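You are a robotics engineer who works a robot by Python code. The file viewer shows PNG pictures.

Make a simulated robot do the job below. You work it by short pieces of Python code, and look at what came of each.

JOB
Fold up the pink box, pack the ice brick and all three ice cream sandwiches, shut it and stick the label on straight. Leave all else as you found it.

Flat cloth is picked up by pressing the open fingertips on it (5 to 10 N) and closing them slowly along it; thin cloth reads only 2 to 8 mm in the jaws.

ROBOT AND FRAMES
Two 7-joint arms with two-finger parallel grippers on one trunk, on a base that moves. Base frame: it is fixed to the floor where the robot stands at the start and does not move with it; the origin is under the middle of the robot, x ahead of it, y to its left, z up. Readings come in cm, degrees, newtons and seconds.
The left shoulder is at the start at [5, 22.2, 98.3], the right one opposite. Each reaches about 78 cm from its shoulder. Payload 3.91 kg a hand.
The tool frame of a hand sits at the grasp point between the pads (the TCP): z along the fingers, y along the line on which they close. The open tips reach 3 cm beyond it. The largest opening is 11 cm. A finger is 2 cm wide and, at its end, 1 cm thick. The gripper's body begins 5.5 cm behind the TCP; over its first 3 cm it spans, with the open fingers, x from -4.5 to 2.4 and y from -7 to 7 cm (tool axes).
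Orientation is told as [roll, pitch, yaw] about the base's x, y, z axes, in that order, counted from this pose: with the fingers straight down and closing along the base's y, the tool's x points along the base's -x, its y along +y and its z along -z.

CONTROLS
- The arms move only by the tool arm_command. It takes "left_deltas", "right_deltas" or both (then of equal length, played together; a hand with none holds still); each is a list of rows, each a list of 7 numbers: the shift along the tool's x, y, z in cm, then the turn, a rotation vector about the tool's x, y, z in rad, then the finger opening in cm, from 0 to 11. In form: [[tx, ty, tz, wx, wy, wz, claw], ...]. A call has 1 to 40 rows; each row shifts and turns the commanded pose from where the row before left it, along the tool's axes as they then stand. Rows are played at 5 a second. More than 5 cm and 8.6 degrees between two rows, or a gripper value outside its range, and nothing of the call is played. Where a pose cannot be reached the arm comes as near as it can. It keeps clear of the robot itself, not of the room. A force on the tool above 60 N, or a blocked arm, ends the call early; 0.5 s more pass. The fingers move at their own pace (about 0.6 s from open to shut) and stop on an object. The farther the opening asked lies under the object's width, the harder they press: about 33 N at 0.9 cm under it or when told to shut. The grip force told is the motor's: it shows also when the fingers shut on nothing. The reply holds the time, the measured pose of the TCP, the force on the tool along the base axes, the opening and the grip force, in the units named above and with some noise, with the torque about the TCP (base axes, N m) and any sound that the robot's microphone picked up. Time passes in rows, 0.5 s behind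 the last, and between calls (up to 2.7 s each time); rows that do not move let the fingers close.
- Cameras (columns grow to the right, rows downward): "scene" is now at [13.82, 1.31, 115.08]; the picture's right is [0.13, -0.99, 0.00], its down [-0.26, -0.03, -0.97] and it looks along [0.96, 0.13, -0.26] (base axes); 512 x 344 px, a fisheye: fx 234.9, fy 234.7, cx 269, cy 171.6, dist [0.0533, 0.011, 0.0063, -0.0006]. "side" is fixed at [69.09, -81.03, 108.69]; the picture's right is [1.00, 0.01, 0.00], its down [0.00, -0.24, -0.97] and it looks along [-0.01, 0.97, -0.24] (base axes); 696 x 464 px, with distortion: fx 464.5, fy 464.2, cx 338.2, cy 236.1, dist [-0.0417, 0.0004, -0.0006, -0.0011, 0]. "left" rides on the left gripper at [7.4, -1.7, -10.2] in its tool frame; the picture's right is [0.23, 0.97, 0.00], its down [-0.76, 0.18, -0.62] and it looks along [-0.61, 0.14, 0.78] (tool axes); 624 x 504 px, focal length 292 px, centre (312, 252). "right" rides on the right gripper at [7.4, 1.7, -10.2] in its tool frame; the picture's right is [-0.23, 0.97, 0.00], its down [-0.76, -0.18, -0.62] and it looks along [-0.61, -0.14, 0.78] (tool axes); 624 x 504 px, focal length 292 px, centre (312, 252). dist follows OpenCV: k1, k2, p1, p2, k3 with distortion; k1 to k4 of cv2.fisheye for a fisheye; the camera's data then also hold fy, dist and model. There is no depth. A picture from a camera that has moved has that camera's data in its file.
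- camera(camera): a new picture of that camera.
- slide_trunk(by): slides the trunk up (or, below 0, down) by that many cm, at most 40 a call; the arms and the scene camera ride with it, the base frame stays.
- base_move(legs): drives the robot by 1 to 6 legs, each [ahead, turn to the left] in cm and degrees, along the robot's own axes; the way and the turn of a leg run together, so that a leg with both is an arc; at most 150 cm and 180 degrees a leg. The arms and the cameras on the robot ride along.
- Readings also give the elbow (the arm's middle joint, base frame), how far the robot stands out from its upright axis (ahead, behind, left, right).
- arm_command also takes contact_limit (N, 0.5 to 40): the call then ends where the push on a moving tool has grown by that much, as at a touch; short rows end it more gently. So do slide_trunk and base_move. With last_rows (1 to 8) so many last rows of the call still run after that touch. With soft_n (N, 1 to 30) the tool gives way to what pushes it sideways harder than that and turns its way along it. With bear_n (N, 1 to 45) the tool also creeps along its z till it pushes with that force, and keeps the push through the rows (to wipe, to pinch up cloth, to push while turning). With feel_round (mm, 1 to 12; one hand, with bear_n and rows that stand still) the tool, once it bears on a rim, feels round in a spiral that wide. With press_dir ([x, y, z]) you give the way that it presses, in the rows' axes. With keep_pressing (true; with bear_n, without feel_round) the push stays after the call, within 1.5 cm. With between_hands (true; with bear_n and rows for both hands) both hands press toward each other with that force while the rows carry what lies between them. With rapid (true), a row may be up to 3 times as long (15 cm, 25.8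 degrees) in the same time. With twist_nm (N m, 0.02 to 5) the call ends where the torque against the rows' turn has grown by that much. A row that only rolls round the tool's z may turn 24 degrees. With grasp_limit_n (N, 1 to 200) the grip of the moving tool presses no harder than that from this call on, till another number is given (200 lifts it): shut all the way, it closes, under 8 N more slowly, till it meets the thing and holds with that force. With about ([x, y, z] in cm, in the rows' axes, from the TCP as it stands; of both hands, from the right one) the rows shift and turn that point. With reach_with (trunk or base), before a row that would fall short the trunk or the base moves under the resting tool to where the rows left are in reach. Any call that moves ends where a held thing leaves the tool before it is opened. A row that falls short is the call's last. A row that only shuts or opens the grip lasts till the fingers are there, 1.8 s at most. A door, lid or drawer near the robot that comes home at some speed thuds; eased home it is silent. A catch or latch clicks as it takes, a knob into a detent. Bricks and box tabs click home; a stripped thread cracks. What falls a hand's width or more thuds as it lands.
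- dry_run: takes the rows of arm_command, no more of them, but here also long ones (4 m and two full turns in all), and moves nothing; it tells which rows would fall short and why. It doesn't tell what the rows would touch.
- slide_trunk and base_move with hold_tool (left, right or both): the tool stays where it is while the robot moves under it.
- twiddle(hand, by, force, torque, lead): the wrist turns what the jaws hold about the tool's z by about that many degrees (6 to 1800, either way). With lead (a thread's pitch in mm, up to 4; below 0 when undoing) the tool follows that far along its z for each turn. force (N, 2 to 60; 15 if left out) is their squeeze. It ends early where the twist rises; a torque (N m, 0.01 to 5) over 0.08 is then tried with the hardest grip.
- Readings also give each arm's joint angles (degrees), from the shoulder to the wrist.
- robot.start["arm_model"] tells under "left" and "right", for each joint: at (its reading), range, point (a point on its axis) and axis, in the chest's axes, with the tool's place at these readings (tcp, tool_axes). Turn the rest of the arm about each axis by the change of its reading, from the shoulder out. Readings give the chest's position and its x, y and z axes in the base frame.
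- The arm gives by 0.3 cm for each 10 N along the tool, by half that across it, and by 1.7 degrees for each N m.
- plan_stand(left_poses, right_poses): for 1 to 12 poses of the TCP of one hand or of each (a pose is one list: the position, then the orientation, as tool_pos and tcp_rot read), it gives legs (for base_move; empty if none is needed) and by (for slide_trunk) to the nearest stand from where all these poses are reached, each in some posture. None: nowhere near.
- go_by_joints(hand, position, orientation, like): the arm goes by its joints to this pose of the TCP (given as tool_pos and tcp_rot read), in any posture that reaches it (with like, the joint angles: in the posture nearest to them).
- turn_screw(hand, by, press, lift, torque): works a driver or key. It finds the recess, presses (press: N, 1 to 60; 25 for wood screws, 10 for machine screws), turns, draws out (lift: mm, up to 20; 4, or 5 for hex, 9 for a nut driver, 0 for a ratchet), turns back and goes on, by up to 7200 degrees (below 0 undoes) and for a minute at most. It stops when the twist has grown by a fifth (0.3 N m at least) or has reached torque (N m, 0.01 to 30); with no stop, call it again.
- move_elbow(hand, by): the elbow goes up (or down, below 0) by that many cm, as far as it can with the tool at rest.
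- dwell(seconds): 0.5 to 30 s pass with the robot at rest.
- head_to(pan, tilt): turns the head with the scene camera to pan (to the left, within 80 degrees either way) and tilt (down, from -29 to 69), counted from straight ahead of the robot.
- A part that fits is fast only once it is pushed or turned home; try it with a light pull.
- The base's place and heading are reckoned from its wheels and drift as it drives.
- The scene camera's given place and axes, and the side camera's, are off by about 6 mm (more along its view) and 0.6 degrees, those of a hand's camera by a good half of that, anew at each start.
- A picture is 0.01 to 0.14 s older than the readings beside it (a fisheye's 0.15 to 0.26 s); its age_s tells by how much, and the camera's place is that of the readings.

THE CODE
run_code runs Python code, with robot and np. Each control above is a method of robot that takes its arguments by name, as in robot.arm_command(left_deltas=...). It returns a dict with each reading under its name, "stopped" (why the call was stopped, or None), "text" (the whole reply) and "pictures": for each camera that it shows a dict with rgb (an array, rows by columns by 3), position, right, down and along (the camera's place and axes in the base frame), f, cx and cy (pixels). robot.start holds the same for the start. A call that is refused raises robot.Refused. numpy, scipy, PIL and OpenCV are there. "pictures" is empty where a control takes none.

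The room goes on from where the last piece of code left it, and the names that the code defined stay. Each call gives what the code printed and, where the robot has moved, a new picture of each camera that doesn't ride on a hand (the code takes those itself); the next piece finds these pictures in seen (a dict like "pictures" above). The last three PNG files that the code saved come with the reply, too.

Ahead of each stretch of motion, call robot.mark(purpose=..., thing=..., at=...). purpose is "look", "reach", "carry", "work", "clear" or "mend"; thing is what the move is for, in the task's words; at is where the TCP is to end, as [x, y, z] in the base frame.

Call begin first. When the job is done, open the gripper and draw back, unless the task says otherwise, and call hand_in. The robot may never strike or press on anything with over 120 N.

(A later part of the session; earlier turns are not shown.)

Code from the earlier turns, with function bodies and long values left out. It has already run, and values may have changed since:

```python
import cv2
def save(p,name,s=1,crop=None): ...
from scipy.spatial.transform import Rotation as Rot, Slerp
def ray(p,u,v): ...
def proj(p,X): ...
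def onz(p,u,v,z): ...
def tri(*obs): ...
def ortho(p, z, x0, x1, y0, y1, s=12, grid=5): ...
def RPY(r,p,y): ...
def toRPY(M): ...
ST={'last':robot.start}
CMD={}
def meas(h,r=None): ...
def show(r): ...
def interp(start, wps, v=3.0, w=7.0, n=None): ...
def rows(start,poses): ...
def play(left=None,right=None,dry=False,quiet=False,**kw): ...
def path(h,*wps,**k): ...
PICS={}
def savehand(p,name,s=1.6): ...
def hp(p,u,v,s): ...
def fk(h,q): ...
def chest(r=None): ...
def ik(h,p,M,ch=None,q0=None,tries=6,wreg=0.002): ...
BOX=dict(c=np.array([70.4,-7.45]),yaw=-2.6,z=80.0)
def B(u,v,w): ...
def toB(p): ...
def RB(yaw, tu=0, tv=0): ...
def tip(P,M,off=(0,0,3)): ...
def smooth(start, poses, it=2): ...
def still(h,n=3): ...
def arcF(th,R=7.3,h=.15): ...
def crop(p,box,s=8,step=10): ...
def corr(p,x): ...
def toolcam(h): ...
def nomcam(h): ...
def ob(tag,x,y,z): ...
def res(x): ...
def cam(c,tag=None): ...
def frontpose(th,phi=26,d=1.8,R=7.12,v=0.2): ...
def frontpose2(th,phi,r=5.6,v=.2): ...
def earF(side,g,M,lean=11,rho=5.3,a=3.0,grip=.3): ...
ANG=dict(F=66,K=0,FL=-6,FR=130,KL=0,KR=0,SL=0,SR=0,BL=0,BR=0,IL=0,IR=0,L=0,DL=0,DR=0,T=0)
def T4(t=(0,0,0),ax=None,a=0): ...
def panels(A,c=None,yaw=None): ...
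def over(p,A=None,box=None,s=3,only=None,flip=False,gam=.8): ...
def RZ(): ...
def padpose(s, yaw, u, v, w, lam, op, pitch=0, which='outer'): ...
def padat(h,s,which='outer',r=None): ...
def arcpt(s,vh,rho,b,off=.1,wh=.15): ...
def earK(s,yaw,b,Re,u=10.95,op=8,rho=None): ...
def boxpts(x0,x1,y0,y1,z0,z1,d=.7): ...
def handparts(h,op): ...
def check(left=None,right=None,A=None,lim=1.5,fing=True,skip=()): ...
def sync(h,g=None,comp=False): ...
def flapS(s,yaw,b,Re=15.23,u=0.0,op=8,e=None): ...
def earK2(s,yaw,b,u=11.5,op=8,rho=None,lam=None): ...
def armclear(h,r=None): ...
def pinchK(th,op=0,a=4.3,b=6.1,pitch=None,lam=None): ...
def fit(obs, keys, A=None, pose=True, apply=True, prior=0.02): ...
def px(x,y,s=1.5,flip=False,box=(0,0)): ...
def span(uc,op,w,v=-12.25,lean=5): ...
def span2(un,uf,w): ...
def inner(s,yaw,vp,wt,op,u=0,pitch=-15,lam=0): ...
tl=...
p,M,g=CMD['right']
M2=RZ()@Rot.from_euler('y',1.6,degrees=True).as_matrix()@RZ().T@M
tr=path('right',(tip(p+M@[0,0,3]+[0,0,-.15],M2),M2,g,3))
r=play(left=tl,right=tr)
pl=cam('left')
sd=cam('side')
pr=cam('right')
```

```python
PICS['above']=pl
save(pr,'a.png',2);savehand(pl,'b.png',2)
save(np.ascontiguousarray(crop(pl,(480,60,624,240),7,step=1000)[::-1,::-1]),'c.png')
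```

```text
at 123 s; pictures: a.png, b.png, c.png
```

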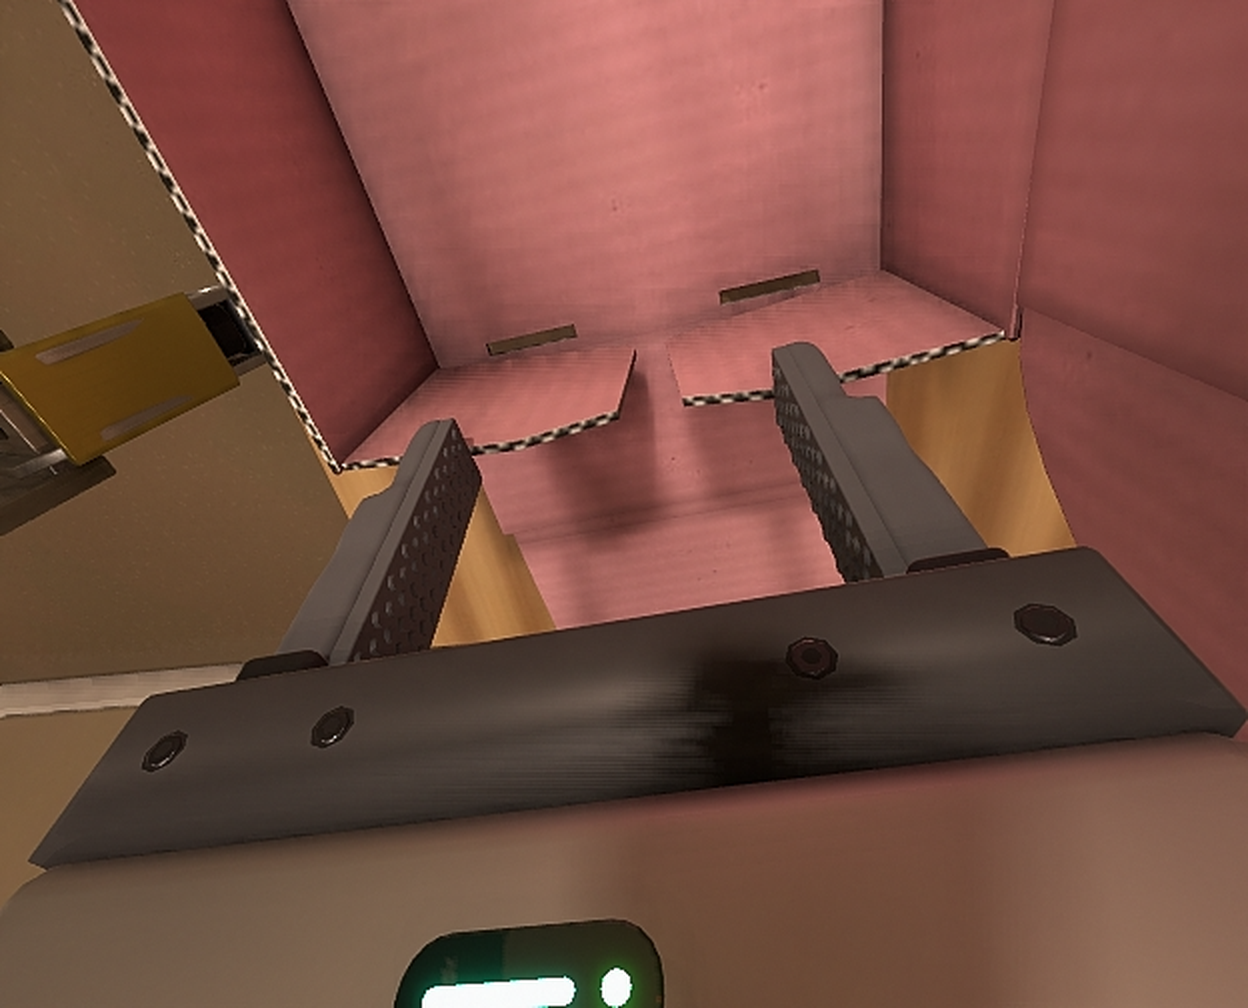

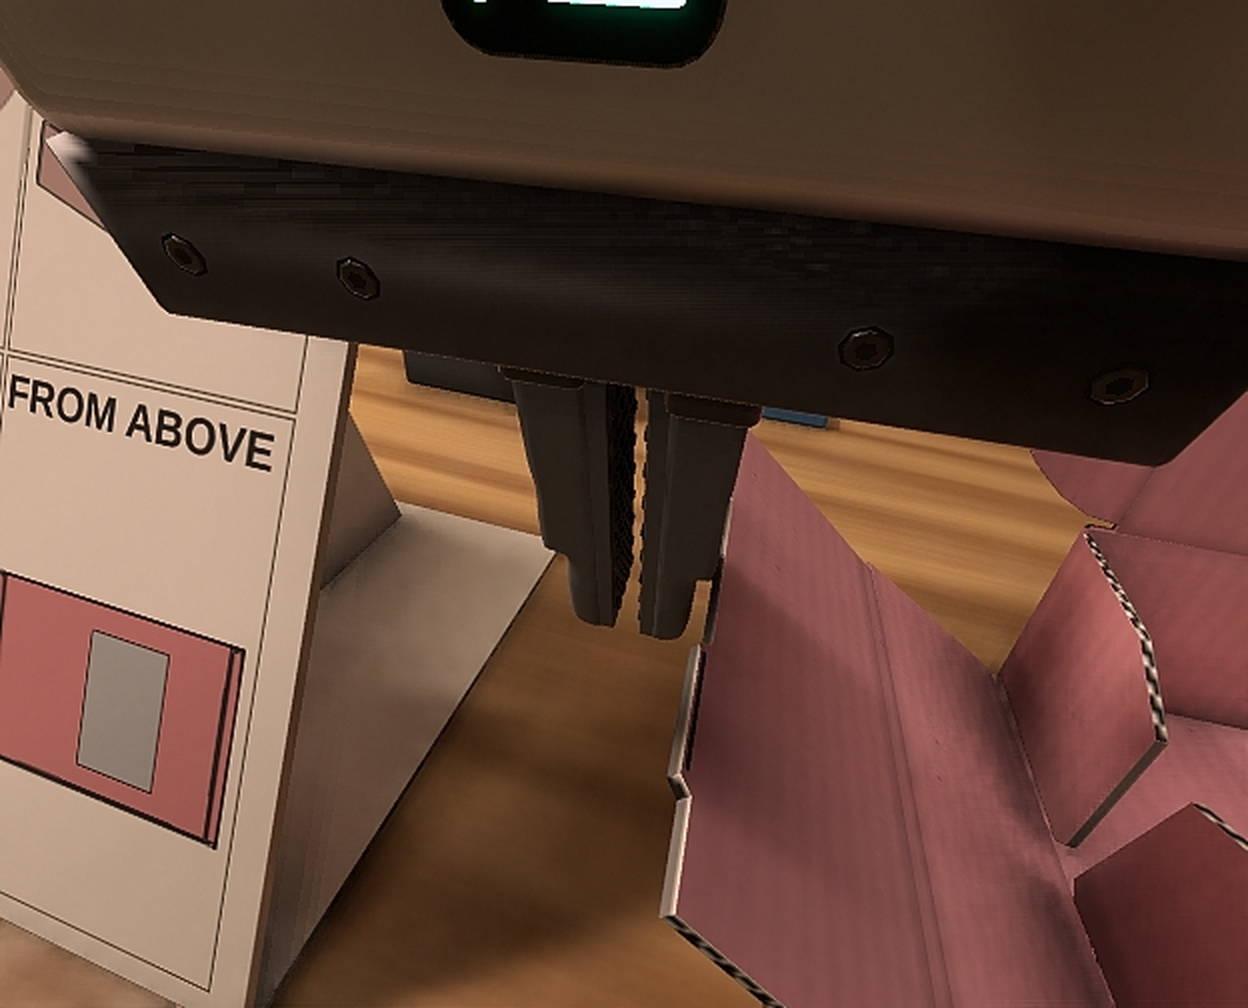

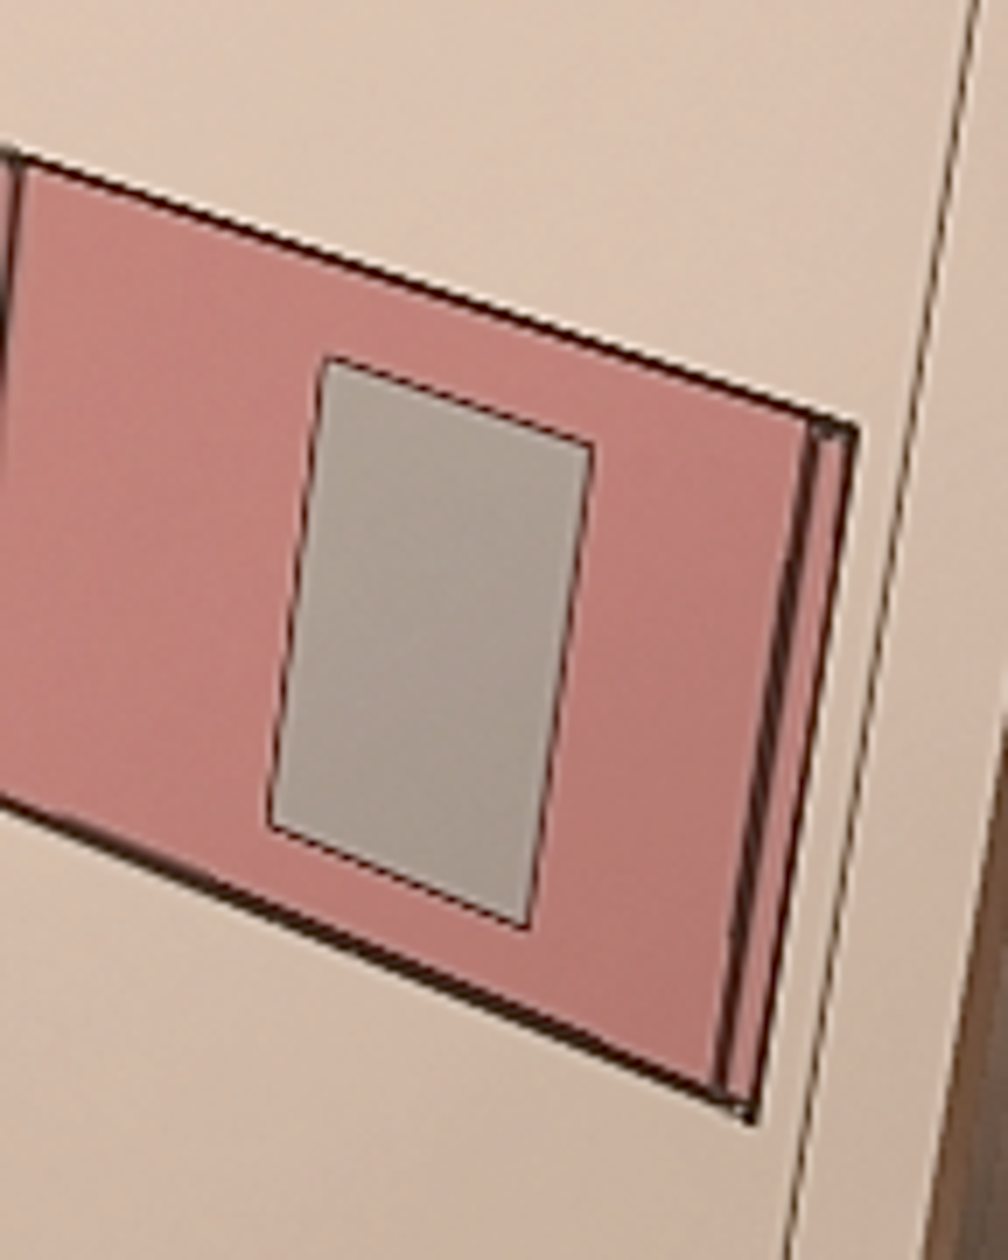

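```python
def isect(a,b,c,d):
    h=np.cross(np.cross([*a,1],[*b,1]),np.cross([*c,1],[*d,1]));return h[:2]/h[2]
BLc=isect((19,165),(2,370),(0,803),(718,1097))
Hm=cv2.getPerspectiveTransform(np.float32([(19,155),(814,420),(720,1098),BLc]),np.float32([(8.1,11.3),(8.1,-11.3),(-8.1,-11.3),(-8.1,11.3)]))
print('label on card',cv2.perspectiveTransform(np.float32([[(326,355),(594,444),(528,929),(269,823)]]),Hm)[0])
fit([(pr,px(719,291,2),'slot-11',0),(pr,px(818,269,2),'slot-11',1),(pr,px(576,323,2),'slot-1-1',0),(pr,px(486,344,2),'slot-1-1',1),
 (pr,px(338,469,2),'F',2),(pr,px(65,5,2),'F',1,2),(pr,px(1018,338,2),'K',1),(pl,px(1087,533,2,1),'K',2),(pl,px(1000,674,2,1),'floor',2),(pl,px(668,915,2,1),'IL',2),(pl,px(872,565,2,1),'SL',1)],['K','F','SL','BL'])
def rollpose(s,yaw,psi,rho=5.2,vo=None,u=0,pitch=-15):
    t=np.radians(psi);P=np.array([12.22-.62*np.sin(t/2),7.55+.62*np.cos(t/2)]);d=np.array([-np.sin(t),np.cos(t)]);n=np.array([np.cos(t),np.sin(t)])
    if psi<=90: c=P+rho*d+.15*n;vp=c[0]+1
    else: c=P+(rho-1+np.interp(psi,[90,180],[0,1.0]))*d+.15*n;vp=c[0]
    wt=c[1]+.26   # the pitched tip's corner hangs lower than its middle
    vo=np.interp(psi,[0,30,80,95,125,160],[13.9,13.9,14.4,14.3,12.6,12.5]) if vo is None else vo
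    return inner(s,yaw,vp,wt,max(.5,vo-vp),u,pitch)
def raisepose(s,yaw,al,u=0,pitch=-15,lam=0):
    t=np.radians(al);d=np.interp(al,[38,90],[1.7,2.0]);return inner(s,yaw,12.22+15.15*np.cos(t)+.15*np.sin(t)+1+np.interp(al,[70,88],[0,-.1]),.15+15.15*np.sin(t)-d,.5,u,pitch,lam)
tl=[raisepose(1,0,a,pitch=-16) for a in (41,48,56,64,72,80,87)]+[rollpose(1,0,p) for p in (8,22,38,54,70,85,98,112,126)]
tl2=[rollpose(1,0,p) for p in (140,152,162,170)]
print(np.array([np.r_[toB(t[0]),t[2]] for t in tl+tl2]))
check(tl+tl2,None,skip=('FR','KR','SL','BL','IL'),fing=False);d=play(left=tl+tl2,dry=True)
```

```text
label on card [[ 5.85  1.81]
 [ 5.92 -5.75]
 [-5.92 -5.59]
 [-5.86  2.05]]
fit [62.84 -5.08 -0.24 85.94 84.41 34.42  3.78] res [ 0.3  0.   0.9 -0.3 -1.1  0.5 -0.6 -0.  -0.   2.6  0.2 -0.4  0.6  0.6  3.4  2.5  0.8 -0.  -0.2  0.2  0.4]
[[-0.83 25.   11.26  0.5 ]
 [-0.83 23.72 12.53  0.5 ]
 [-0.83 22.07 13.79  0.5 ]
 [-0.83 20.25 14.8   0.5 ]
 [-0.83 18.28 15.55  0.5 ]
 [-0.83 16.19 16.01  0.5 ]
 [-0.83 14.32 16.18  0.5 ]
 [-0.78 13.25 16.5   1.3 ]
 [-0.78 12.6  16.19  2.61]
 [-0.78 11.96 15.48  4.05]
 [-0.78 11.48 14.44  5.32]
 [-0.78 11.16 13.14  6.27]
 [-0.78 11.   11.77  6.73]
 [-0.78 10.81 10.67  6.65]
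 [-0.78 10.43  9.53  5.81]
 [-0.78 10.23  8.41  4.74]
 [-0.78 10.51  7.37  4.09]
 [-0.78 10.86  6.61  3.33]
 [-0.78 11.21  6.1   2.58]
 [-0.78 11.54  5.78  1.93]]
near: {}
every row is in reach
at 123 s; pictures: scene, side
```

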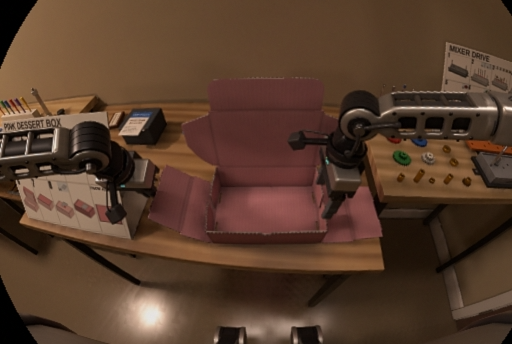

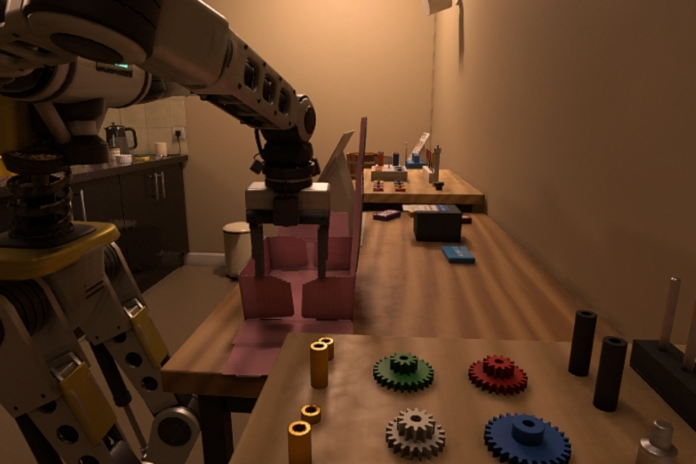

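```python
robot.mark(purpose='work',thing='pink box: roll the left side wall over the ears',at=list(tl2[-1][0]))
r=play(left=tl[:13]+[tl[12]]*2,grasp_limit_n=200);print(r['left_moment'],r['right_moment'])
ANG.update(SL=90,BL=45,IL=40,KL=90,FL=90)
save(over(cam('left'),s=2,flip=True),'a.png');save(over(cam('scene'),box=(150,100,370,270),s=6),'c.png')
```

```text
t=126.2 stop=None
 L pos [62.09, 5.87, 91.98] rot [-0.4, -15.0, -0.3] F [-0.4, -0.7, 2.0] w 6.72 gf 0.7
 R pos [61.82, -17.28, 90.25] rot [-0.8, 5.2, -90.3] F [-2.6, 0.3, 12.8] w 7.74 gf 0.1
  >left joints allow a turn about the tool's z of: [90.0, -290.0]
  >stops so far: 1, the hardest at 72 N
[-0.1, 0.0, -0.02] [-0.02, -0.27, 0.04]
at 126 s; pictures: scene, side, a.png, c.png
```

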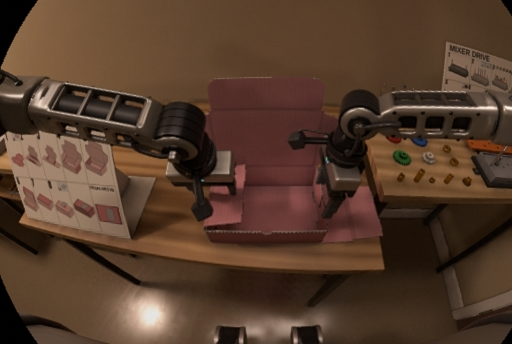

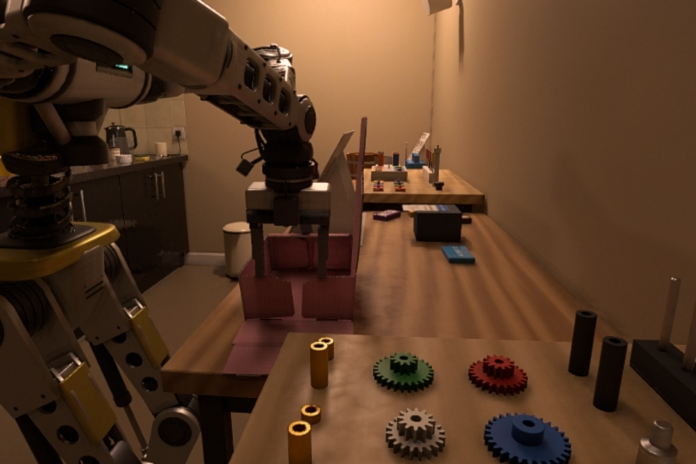

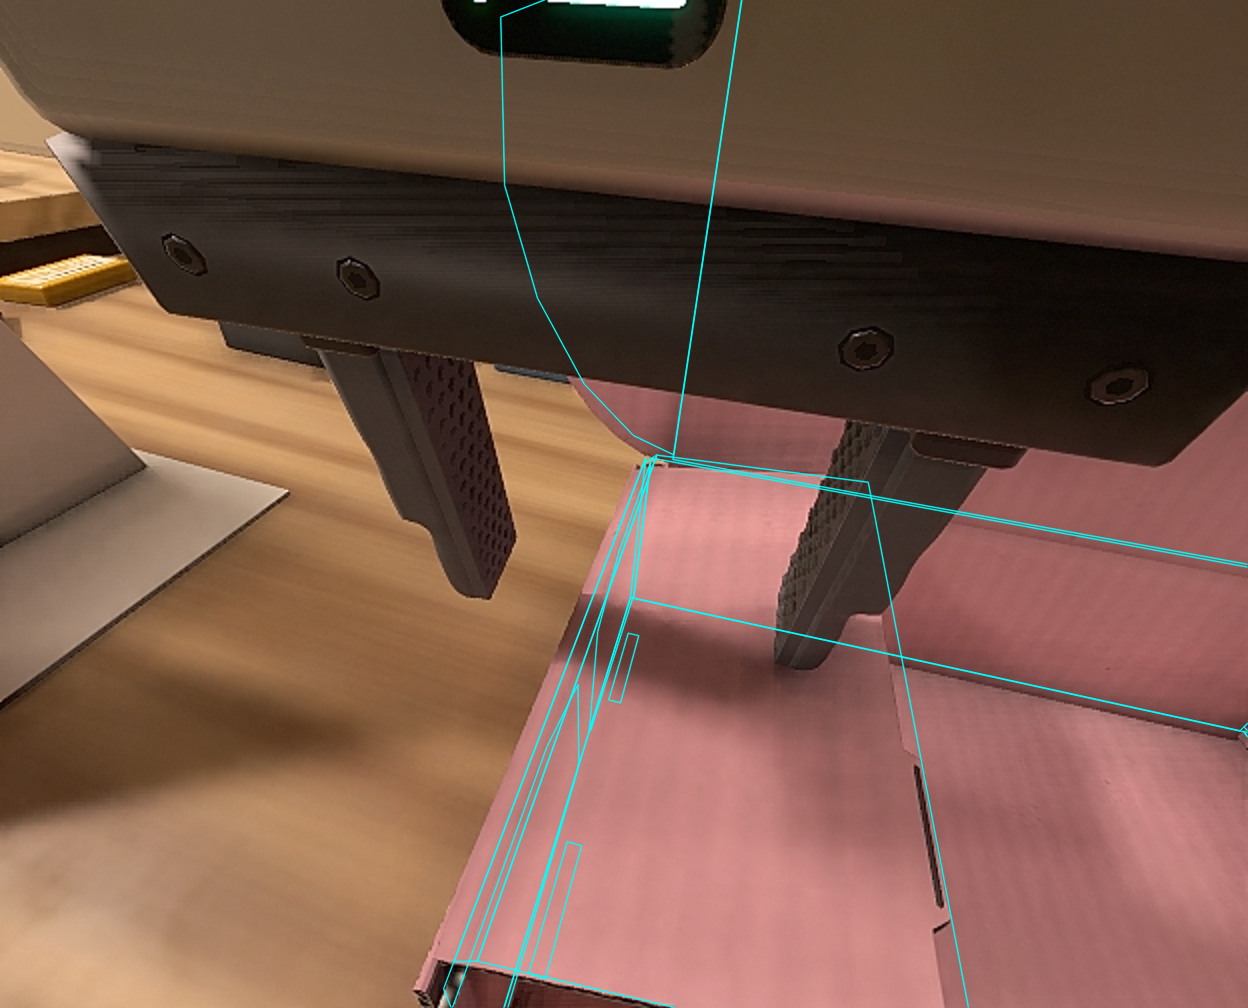

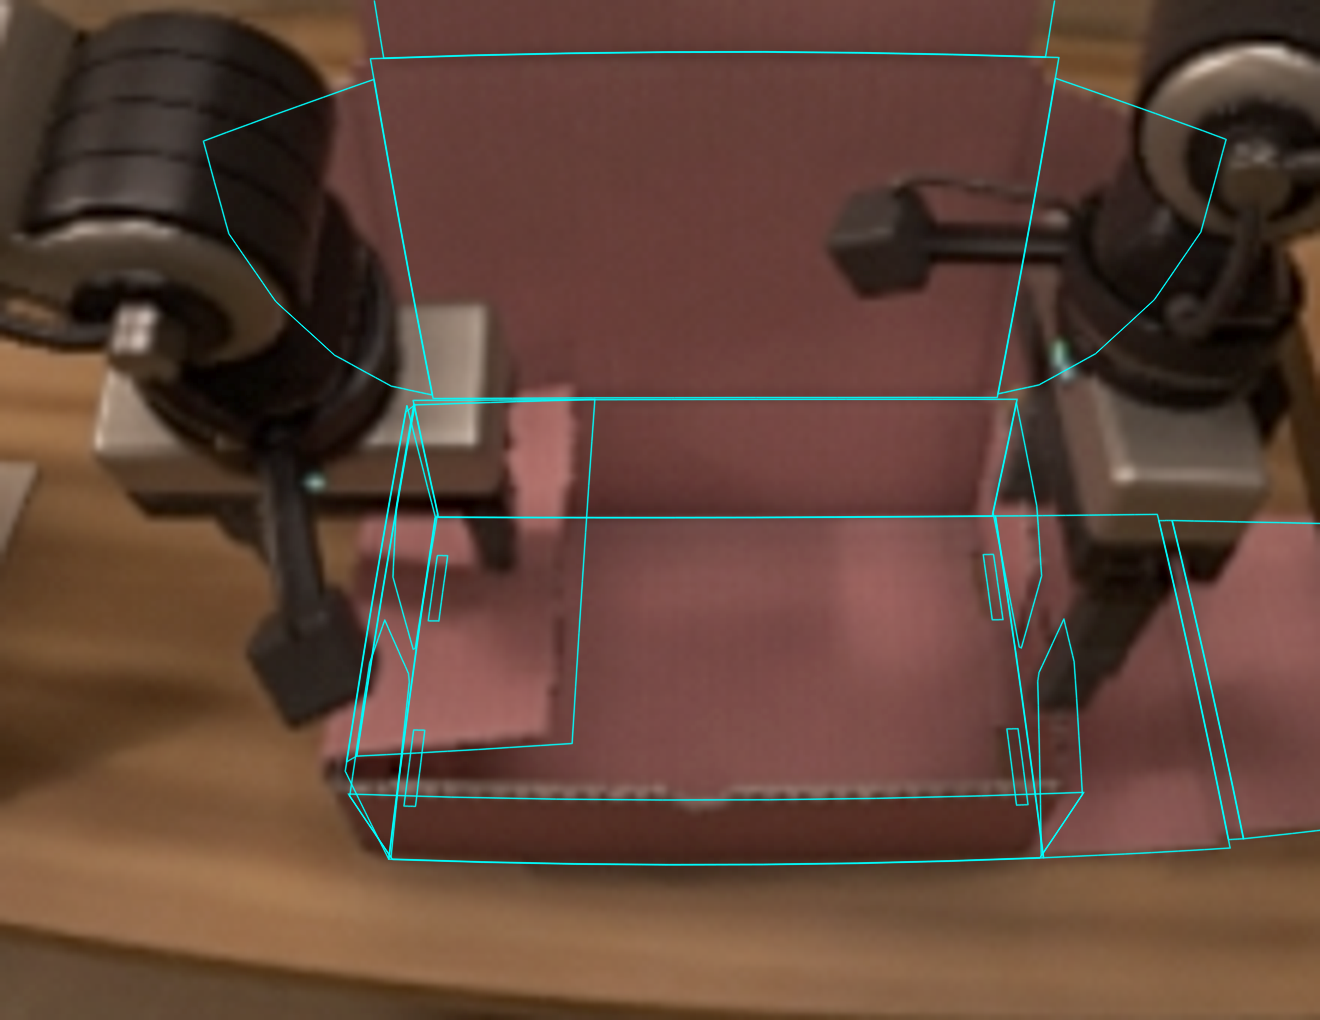

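```python
r=play(left=tl[13:]+tl2+[tl2[-1]]*2);print(r['left_moment'],r['right_moment'],padat('left',1,'inner'),padat('left',1))
ANG.update(SL=90,BL=85,IL=85)
save(over(cam('left'),s=2,flip=True),'a.png');save(over(cam('side'),box=(220,200,400,350),s=6),'c.png')
```

```text
t=128.2 stop=None
 L pos [62.14, 6.11, 86.48] rot [-0.7, -15.3, -0.1] F [-0.2, -2.8, 15.5] w 2.20 gf 11.1
 R pos [61.84, -17.5, 90.11] rot [-0.9, 5.3, -90.4] F [-1.0, -0.1, 11.8] w 7.74 gf 0.1
  >left joints allow a turn about the tool's z of: [100.0, -310.0]
  >stops so far: 1, the hardest at 72 N
[-0.29, 0.02, 0.0] [-0.01, -0.21, 0.06] [ 0.04 10.05  3.6 ] [ 0.05 12.25  3.57]
at 128 s; pictures: scene, side, a.png, c.png
```

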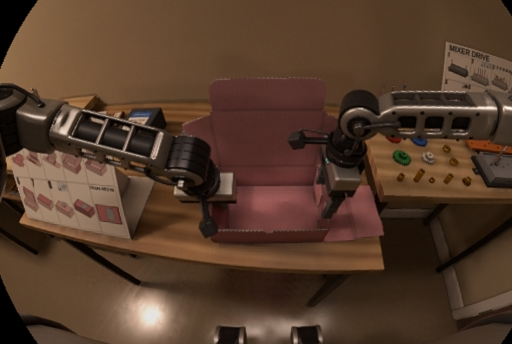

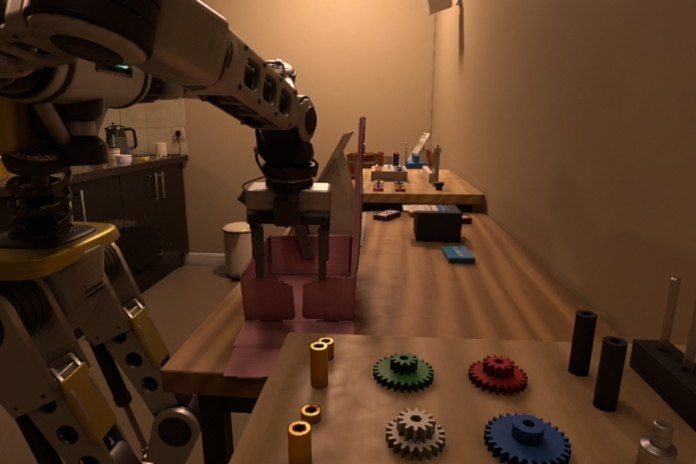

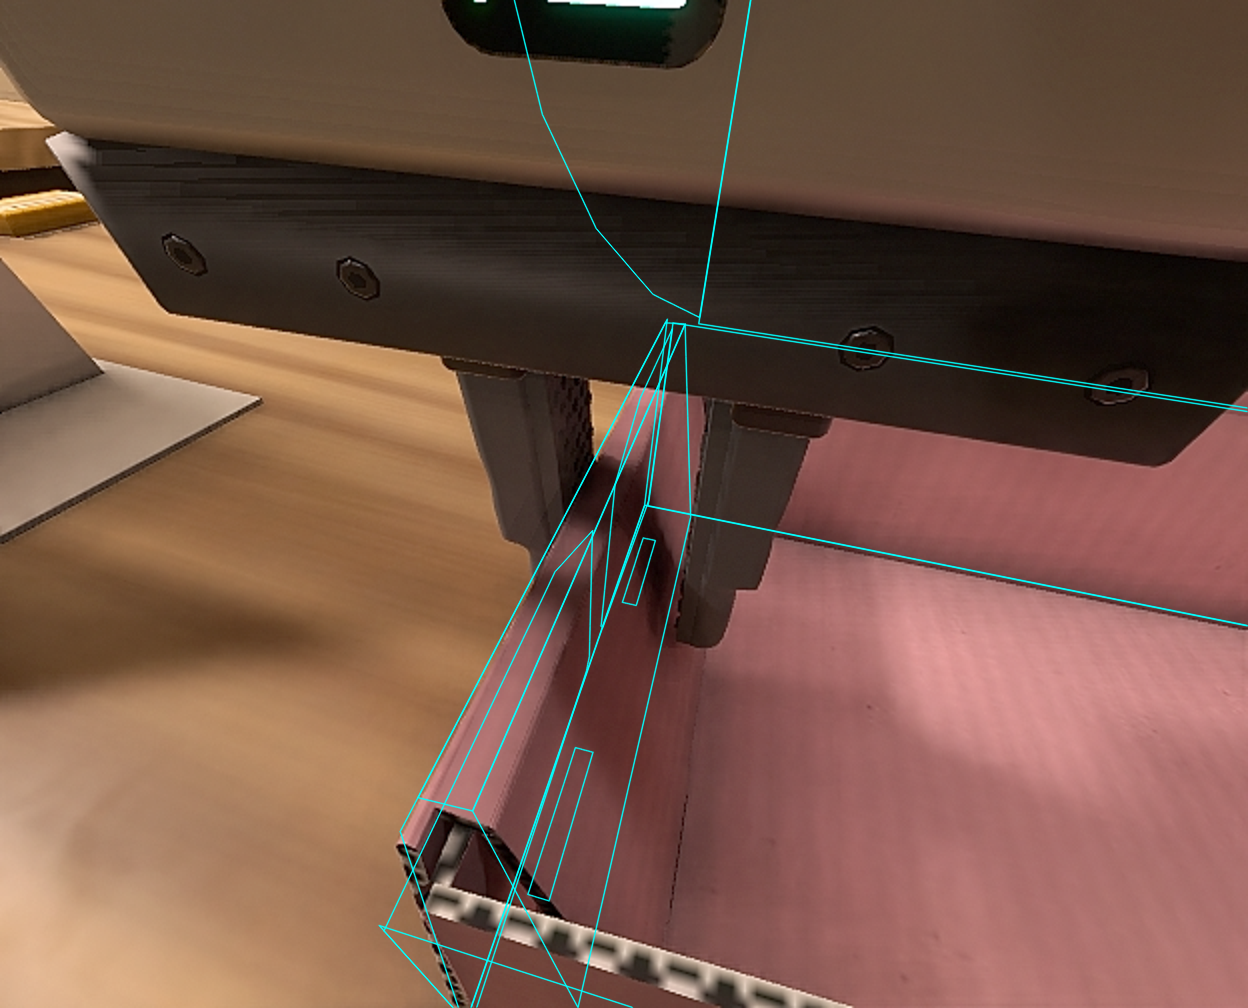

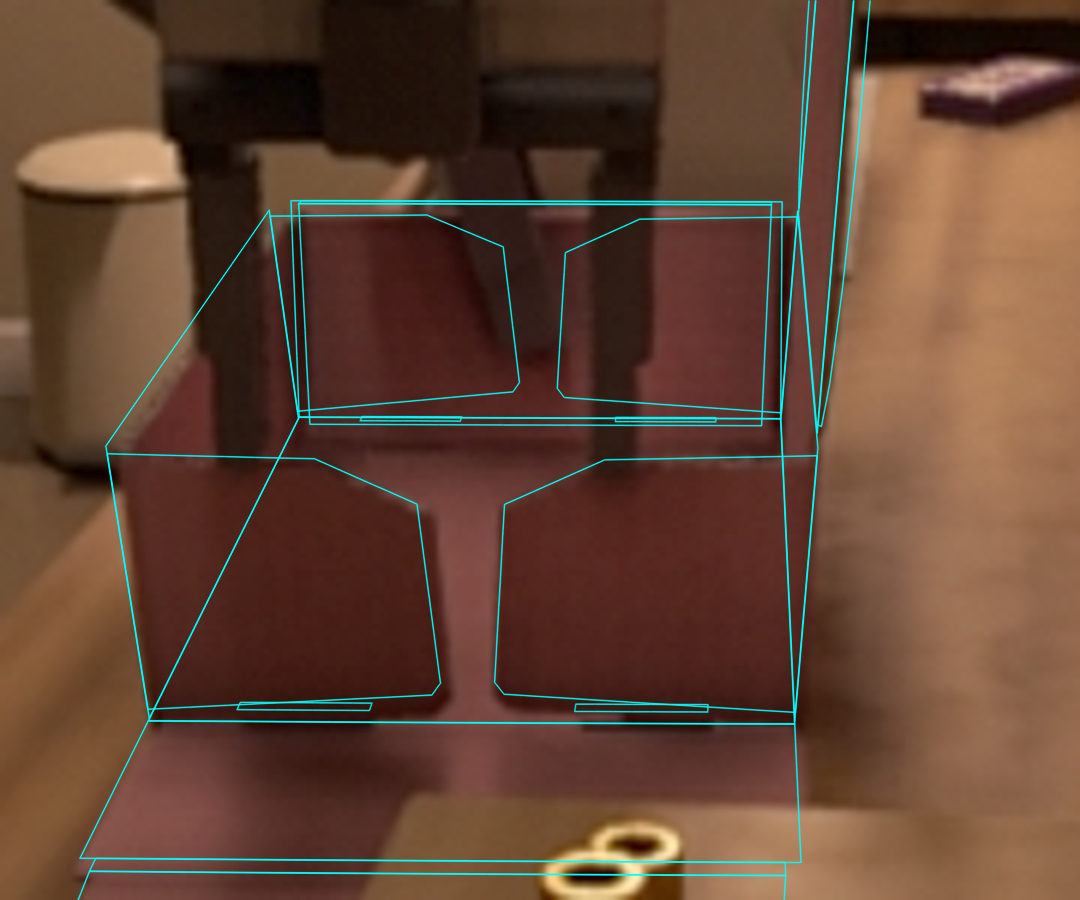

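```python
ML=RB(0,0,-15)
tl=path('left',(tip(B(0,11.4,3.65),ML),ML,1.9,1),(tip(B(0,11.65,3.65),ML),ML,.6,3),(None,None,0,1),(None,None,0,2))
r=play(left=tl);print(r['left_moment'],padat('left',1,'inner'),padat('left',1))
ANG.update(SL=90,BL=90,IL=90)
save(over(cam('left'),s=2,flip=True),'a.png')
```

```text
t=130.2 stop=None
 L pos [62.1, 6.35, 86.63] rot [-1.4, -15.0, 0.2] F [0.7, -2.5, 2.0] w 1.77 gf 31.1
 R pos [61.83, -17.48, 90.12] rot [-0.9, 5.3, -90.4] F [-2.5, -1.3, 11.7] w 7.74 gf 0.0
  >left joints allow a turn about the tool's z of: [100.0, -310.0]
  >stops so far: 1, the hardest at 72 N
[-0.84, 0.04, -0.01] [-0.01 10.47  3.75] [-0.01 12.24  3.71]
at 130 s; pictures: scene, side, a.png
```

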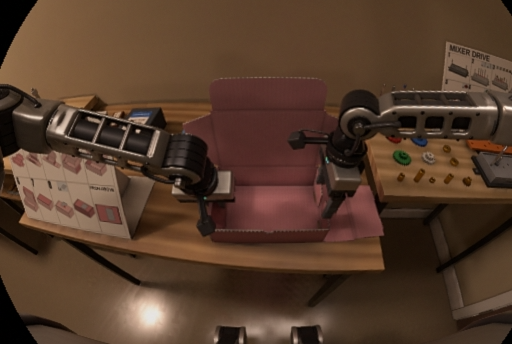

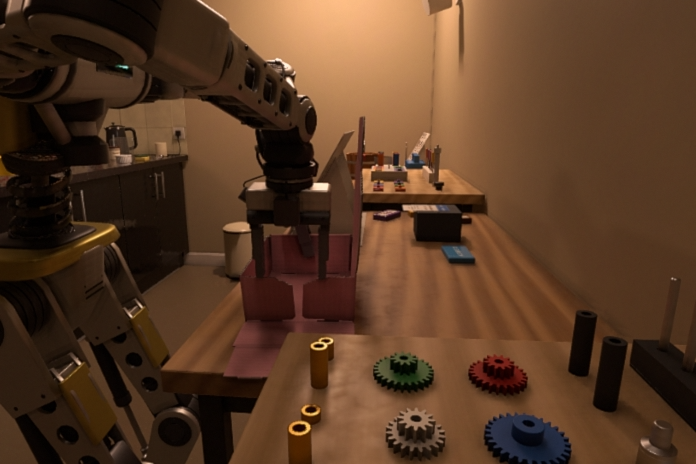

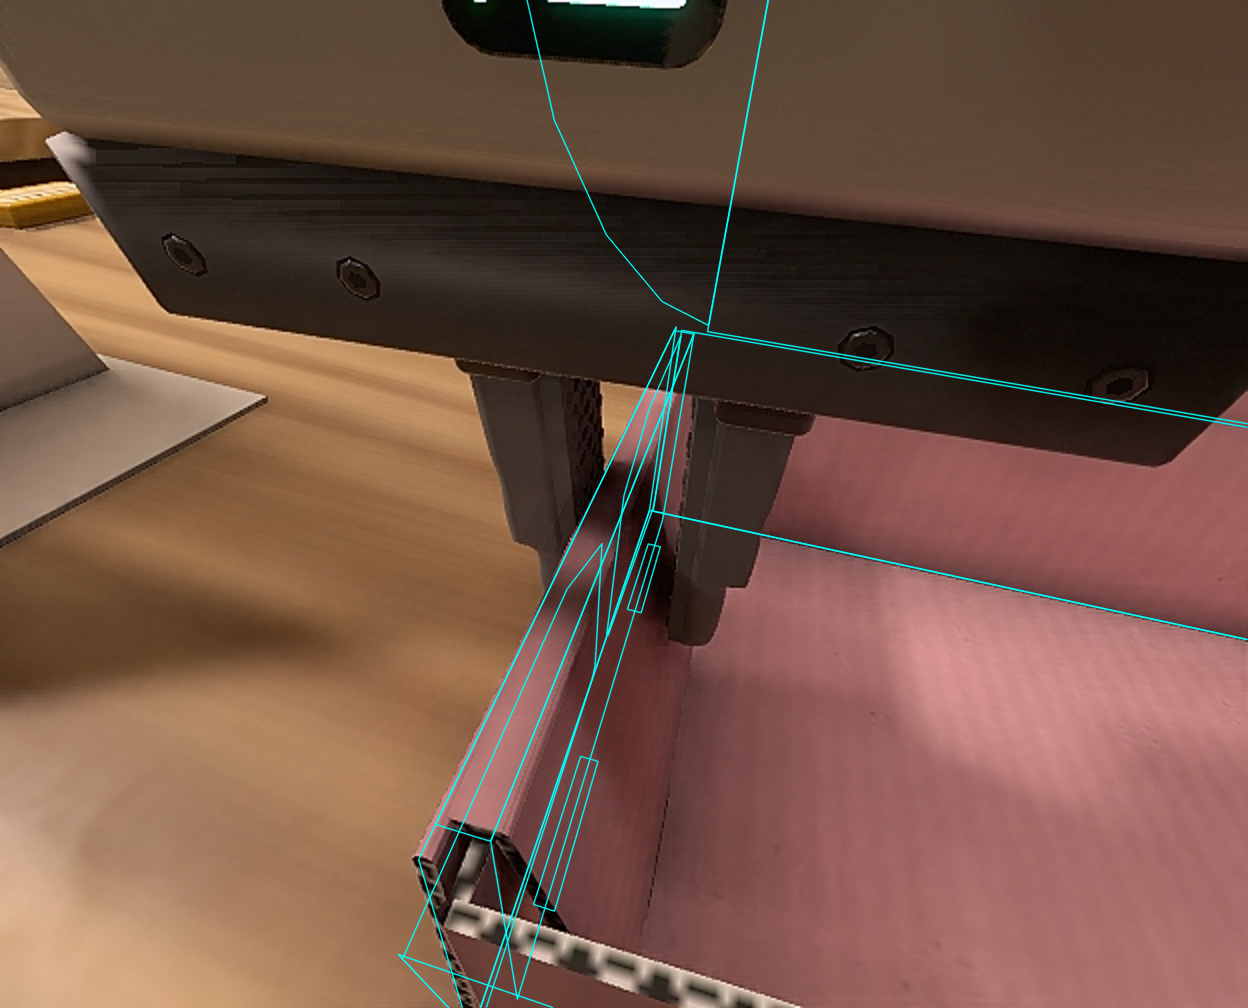

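```python
pl=cam('left','L50'); pr=cam('right','R50'); ps=cam('scene','S50')
savehand(pl,'l50.png',2); savehand(pr,'r50.png',2); save(ps,'s50.png',3)
print(CMD)
print(ST['last']['text'])
```

```text
{'left': [array([62.11,  6.58, 86.55]), array([[-0.97,  0.  ,  0.26],
       [ 0.  ,  1.  , -0.  ],
       [-0.26,  0.  , -0.97]]), 0.0], 'right': [array([ 61.7 , -17.45,  89.64]), array([[ 0.01,  1.  , -0.03],
       [ 1.  , -0.01,  0.09],
       [ 0.09, -0.03, -1.  ]]), 7.85]}
t: 130.2
left_tool_pos: [62.1, 6.35, 86.63]
left_tcp_rot: [-1.4, -15.0, 0.2]
left_force: [0.7, -2.5, 2.0]
left_mean force: [-0.28, -3.17, 1.72]
left_moment: [-0.84, 0.04, -0.01]
left_gripper_width: 1.77
left_grasp_force: 31.1
left_joint angles: [92.5, 33.8, -119.7, 117.2, -118.6, 62.6, -86.3]
left_elbow: [53.29, 32.62, 118.13]
right_tool_pos: [61.83, -17.48, 90.12]
right_tcp_rot: [-0.9, 5.3, -90.4]
right_force: [-2.5, -1.3, 11.7]
right_mean force: [-1.74, -0.24, 11.44]
right_moment: [-0.01, -0.23, -0.03]
right_gripper_width: 7.74
right_grasp_force: 0.0
right_joint angles: [91.4, 38.8, -109.0, 110.1, -92.6, 68.1, -18.9]
right_elbow: [51.83, -44.53, 117.96]
left joints allow a turn about the tool's z of: [100.0, -310.0]
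trunk travel left (down, up): [-42.1, 6.1]
robot x, y, heading: [22.43, -5.12, -0.2]
stands out: [45.1, 29.3, 44.2, 46.0]
chest position: [22.44, -4.77, 117.83]
chest axes: [[1.0, -0.0061, 0.0011], [0.0061, 1.0, 0.0], [-0.0011, 0.0, 1.0]]
head pan, tilt: [0.0, 50.0]
stops so far: 1, the hardest at 72 N
at 130 s; pictures: l50.png, r50.png, s50.png
```

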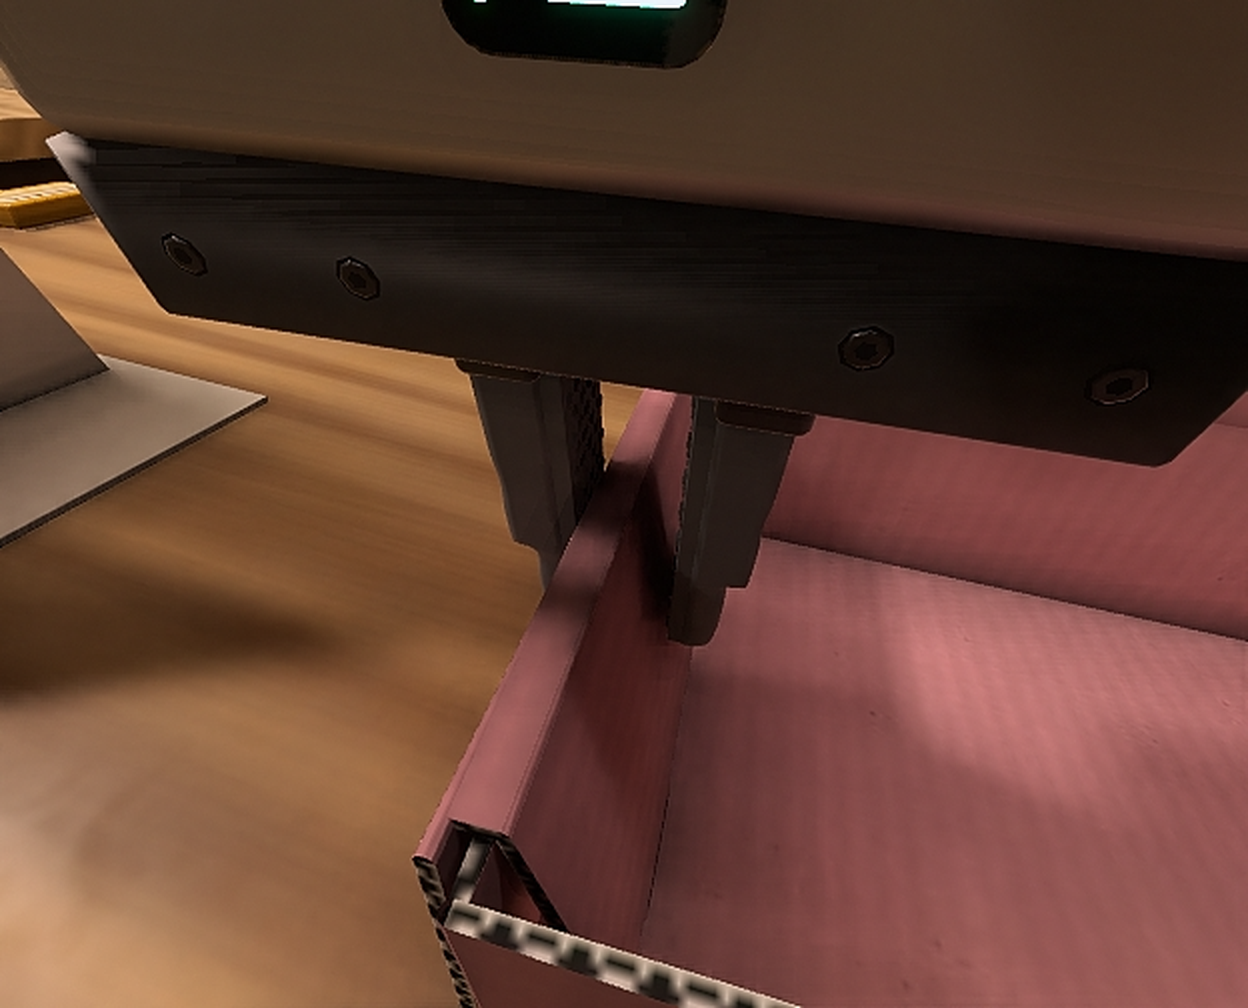

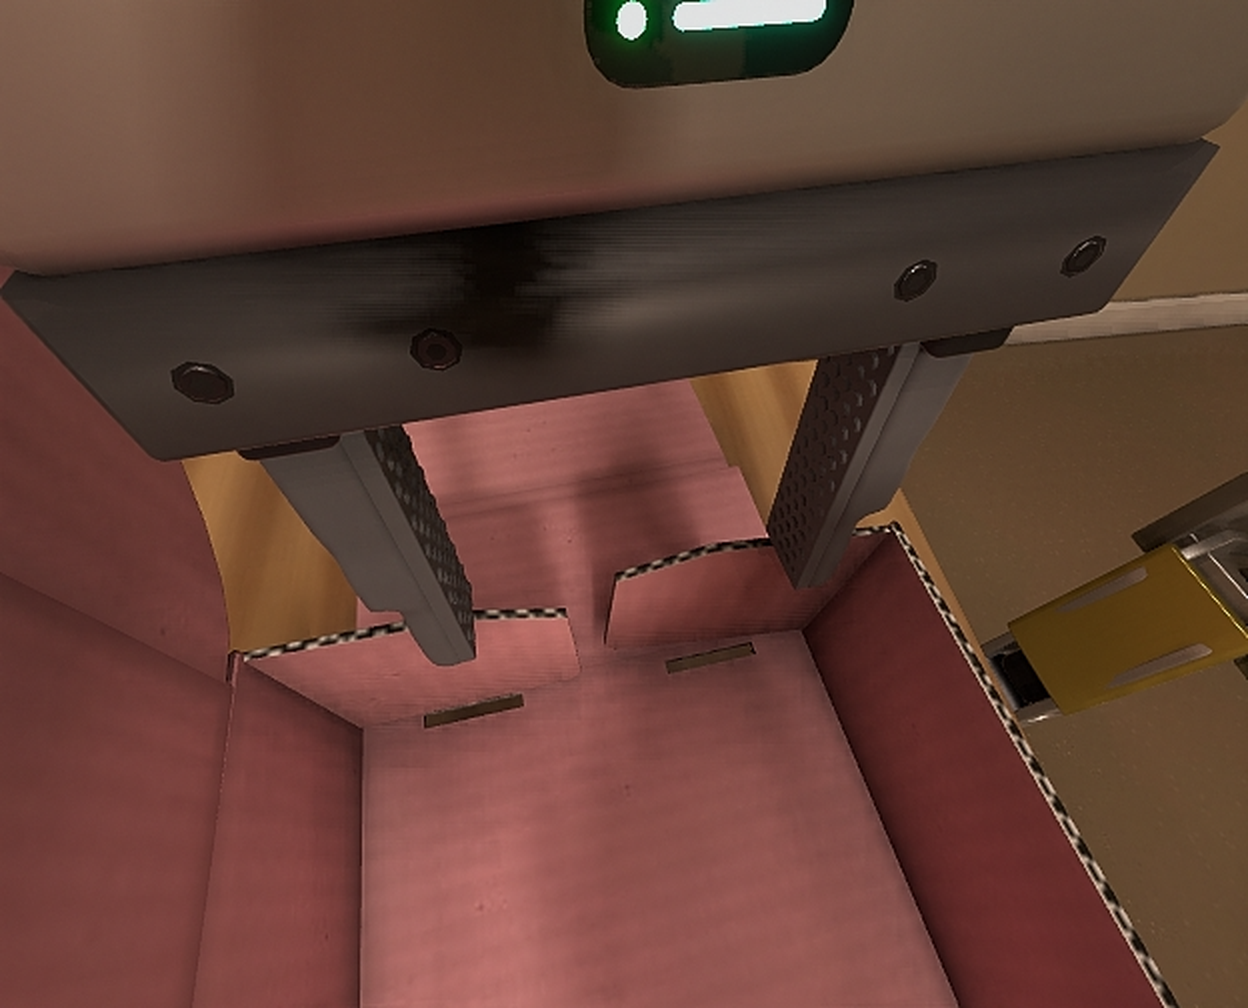

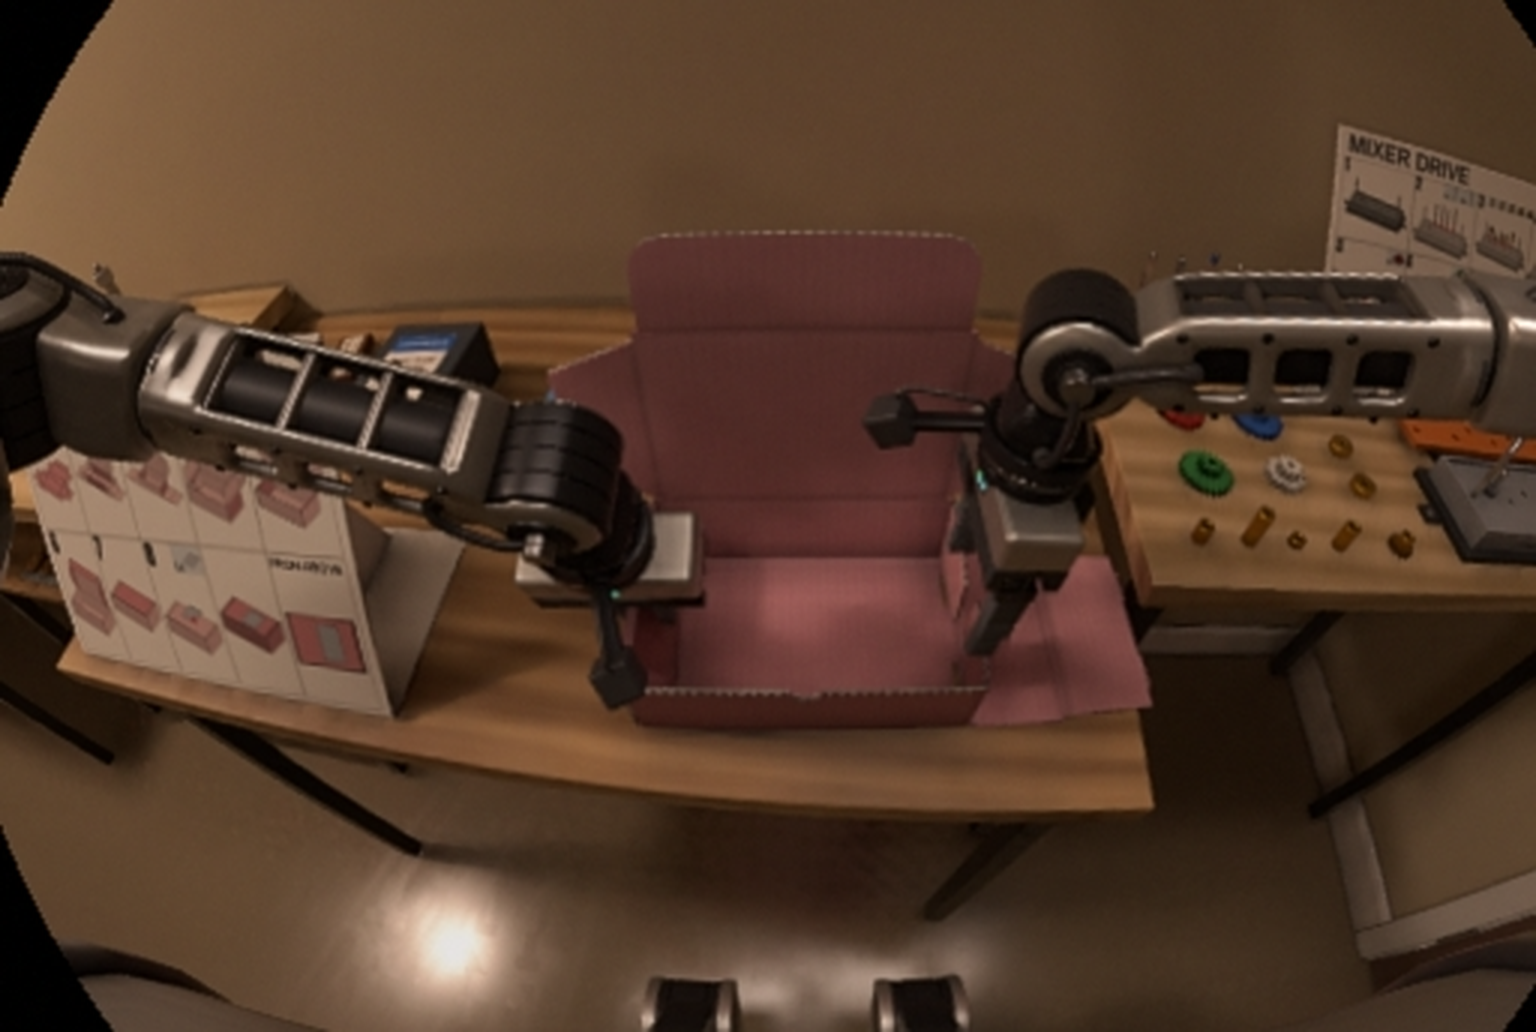

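```python
print(ANG, BOX)
from PIL import Image, ImageEnhance
a=pl['rgb'][::-1,::-1]
im=Image.fromarray(a[280:504,180:400]).resize((1100,1120),Image.BICUBIC)
im=ImageEnhance.Brightness(im).enhance(1.8); im.save('z1.png')
```

```text
{'F': 84.41309247695456, 'K': 85.94061458268133, 'FL': 90, 'FR': 85, 'KL': 90, 'KR': 88.96543584175961, 'SL': 90, 'SR': 0, 'BL': 90, 'BR': 0, 'IL': 90, 'IR': 0, 'L': 0, 'DL': 0, 'DR': 0, 'T': 0} {'c': array([62.84, -5.08]), 'yaw': -0.24332301957601352, 'z': 80.0}
at 130 s; pictures: z1.png
```

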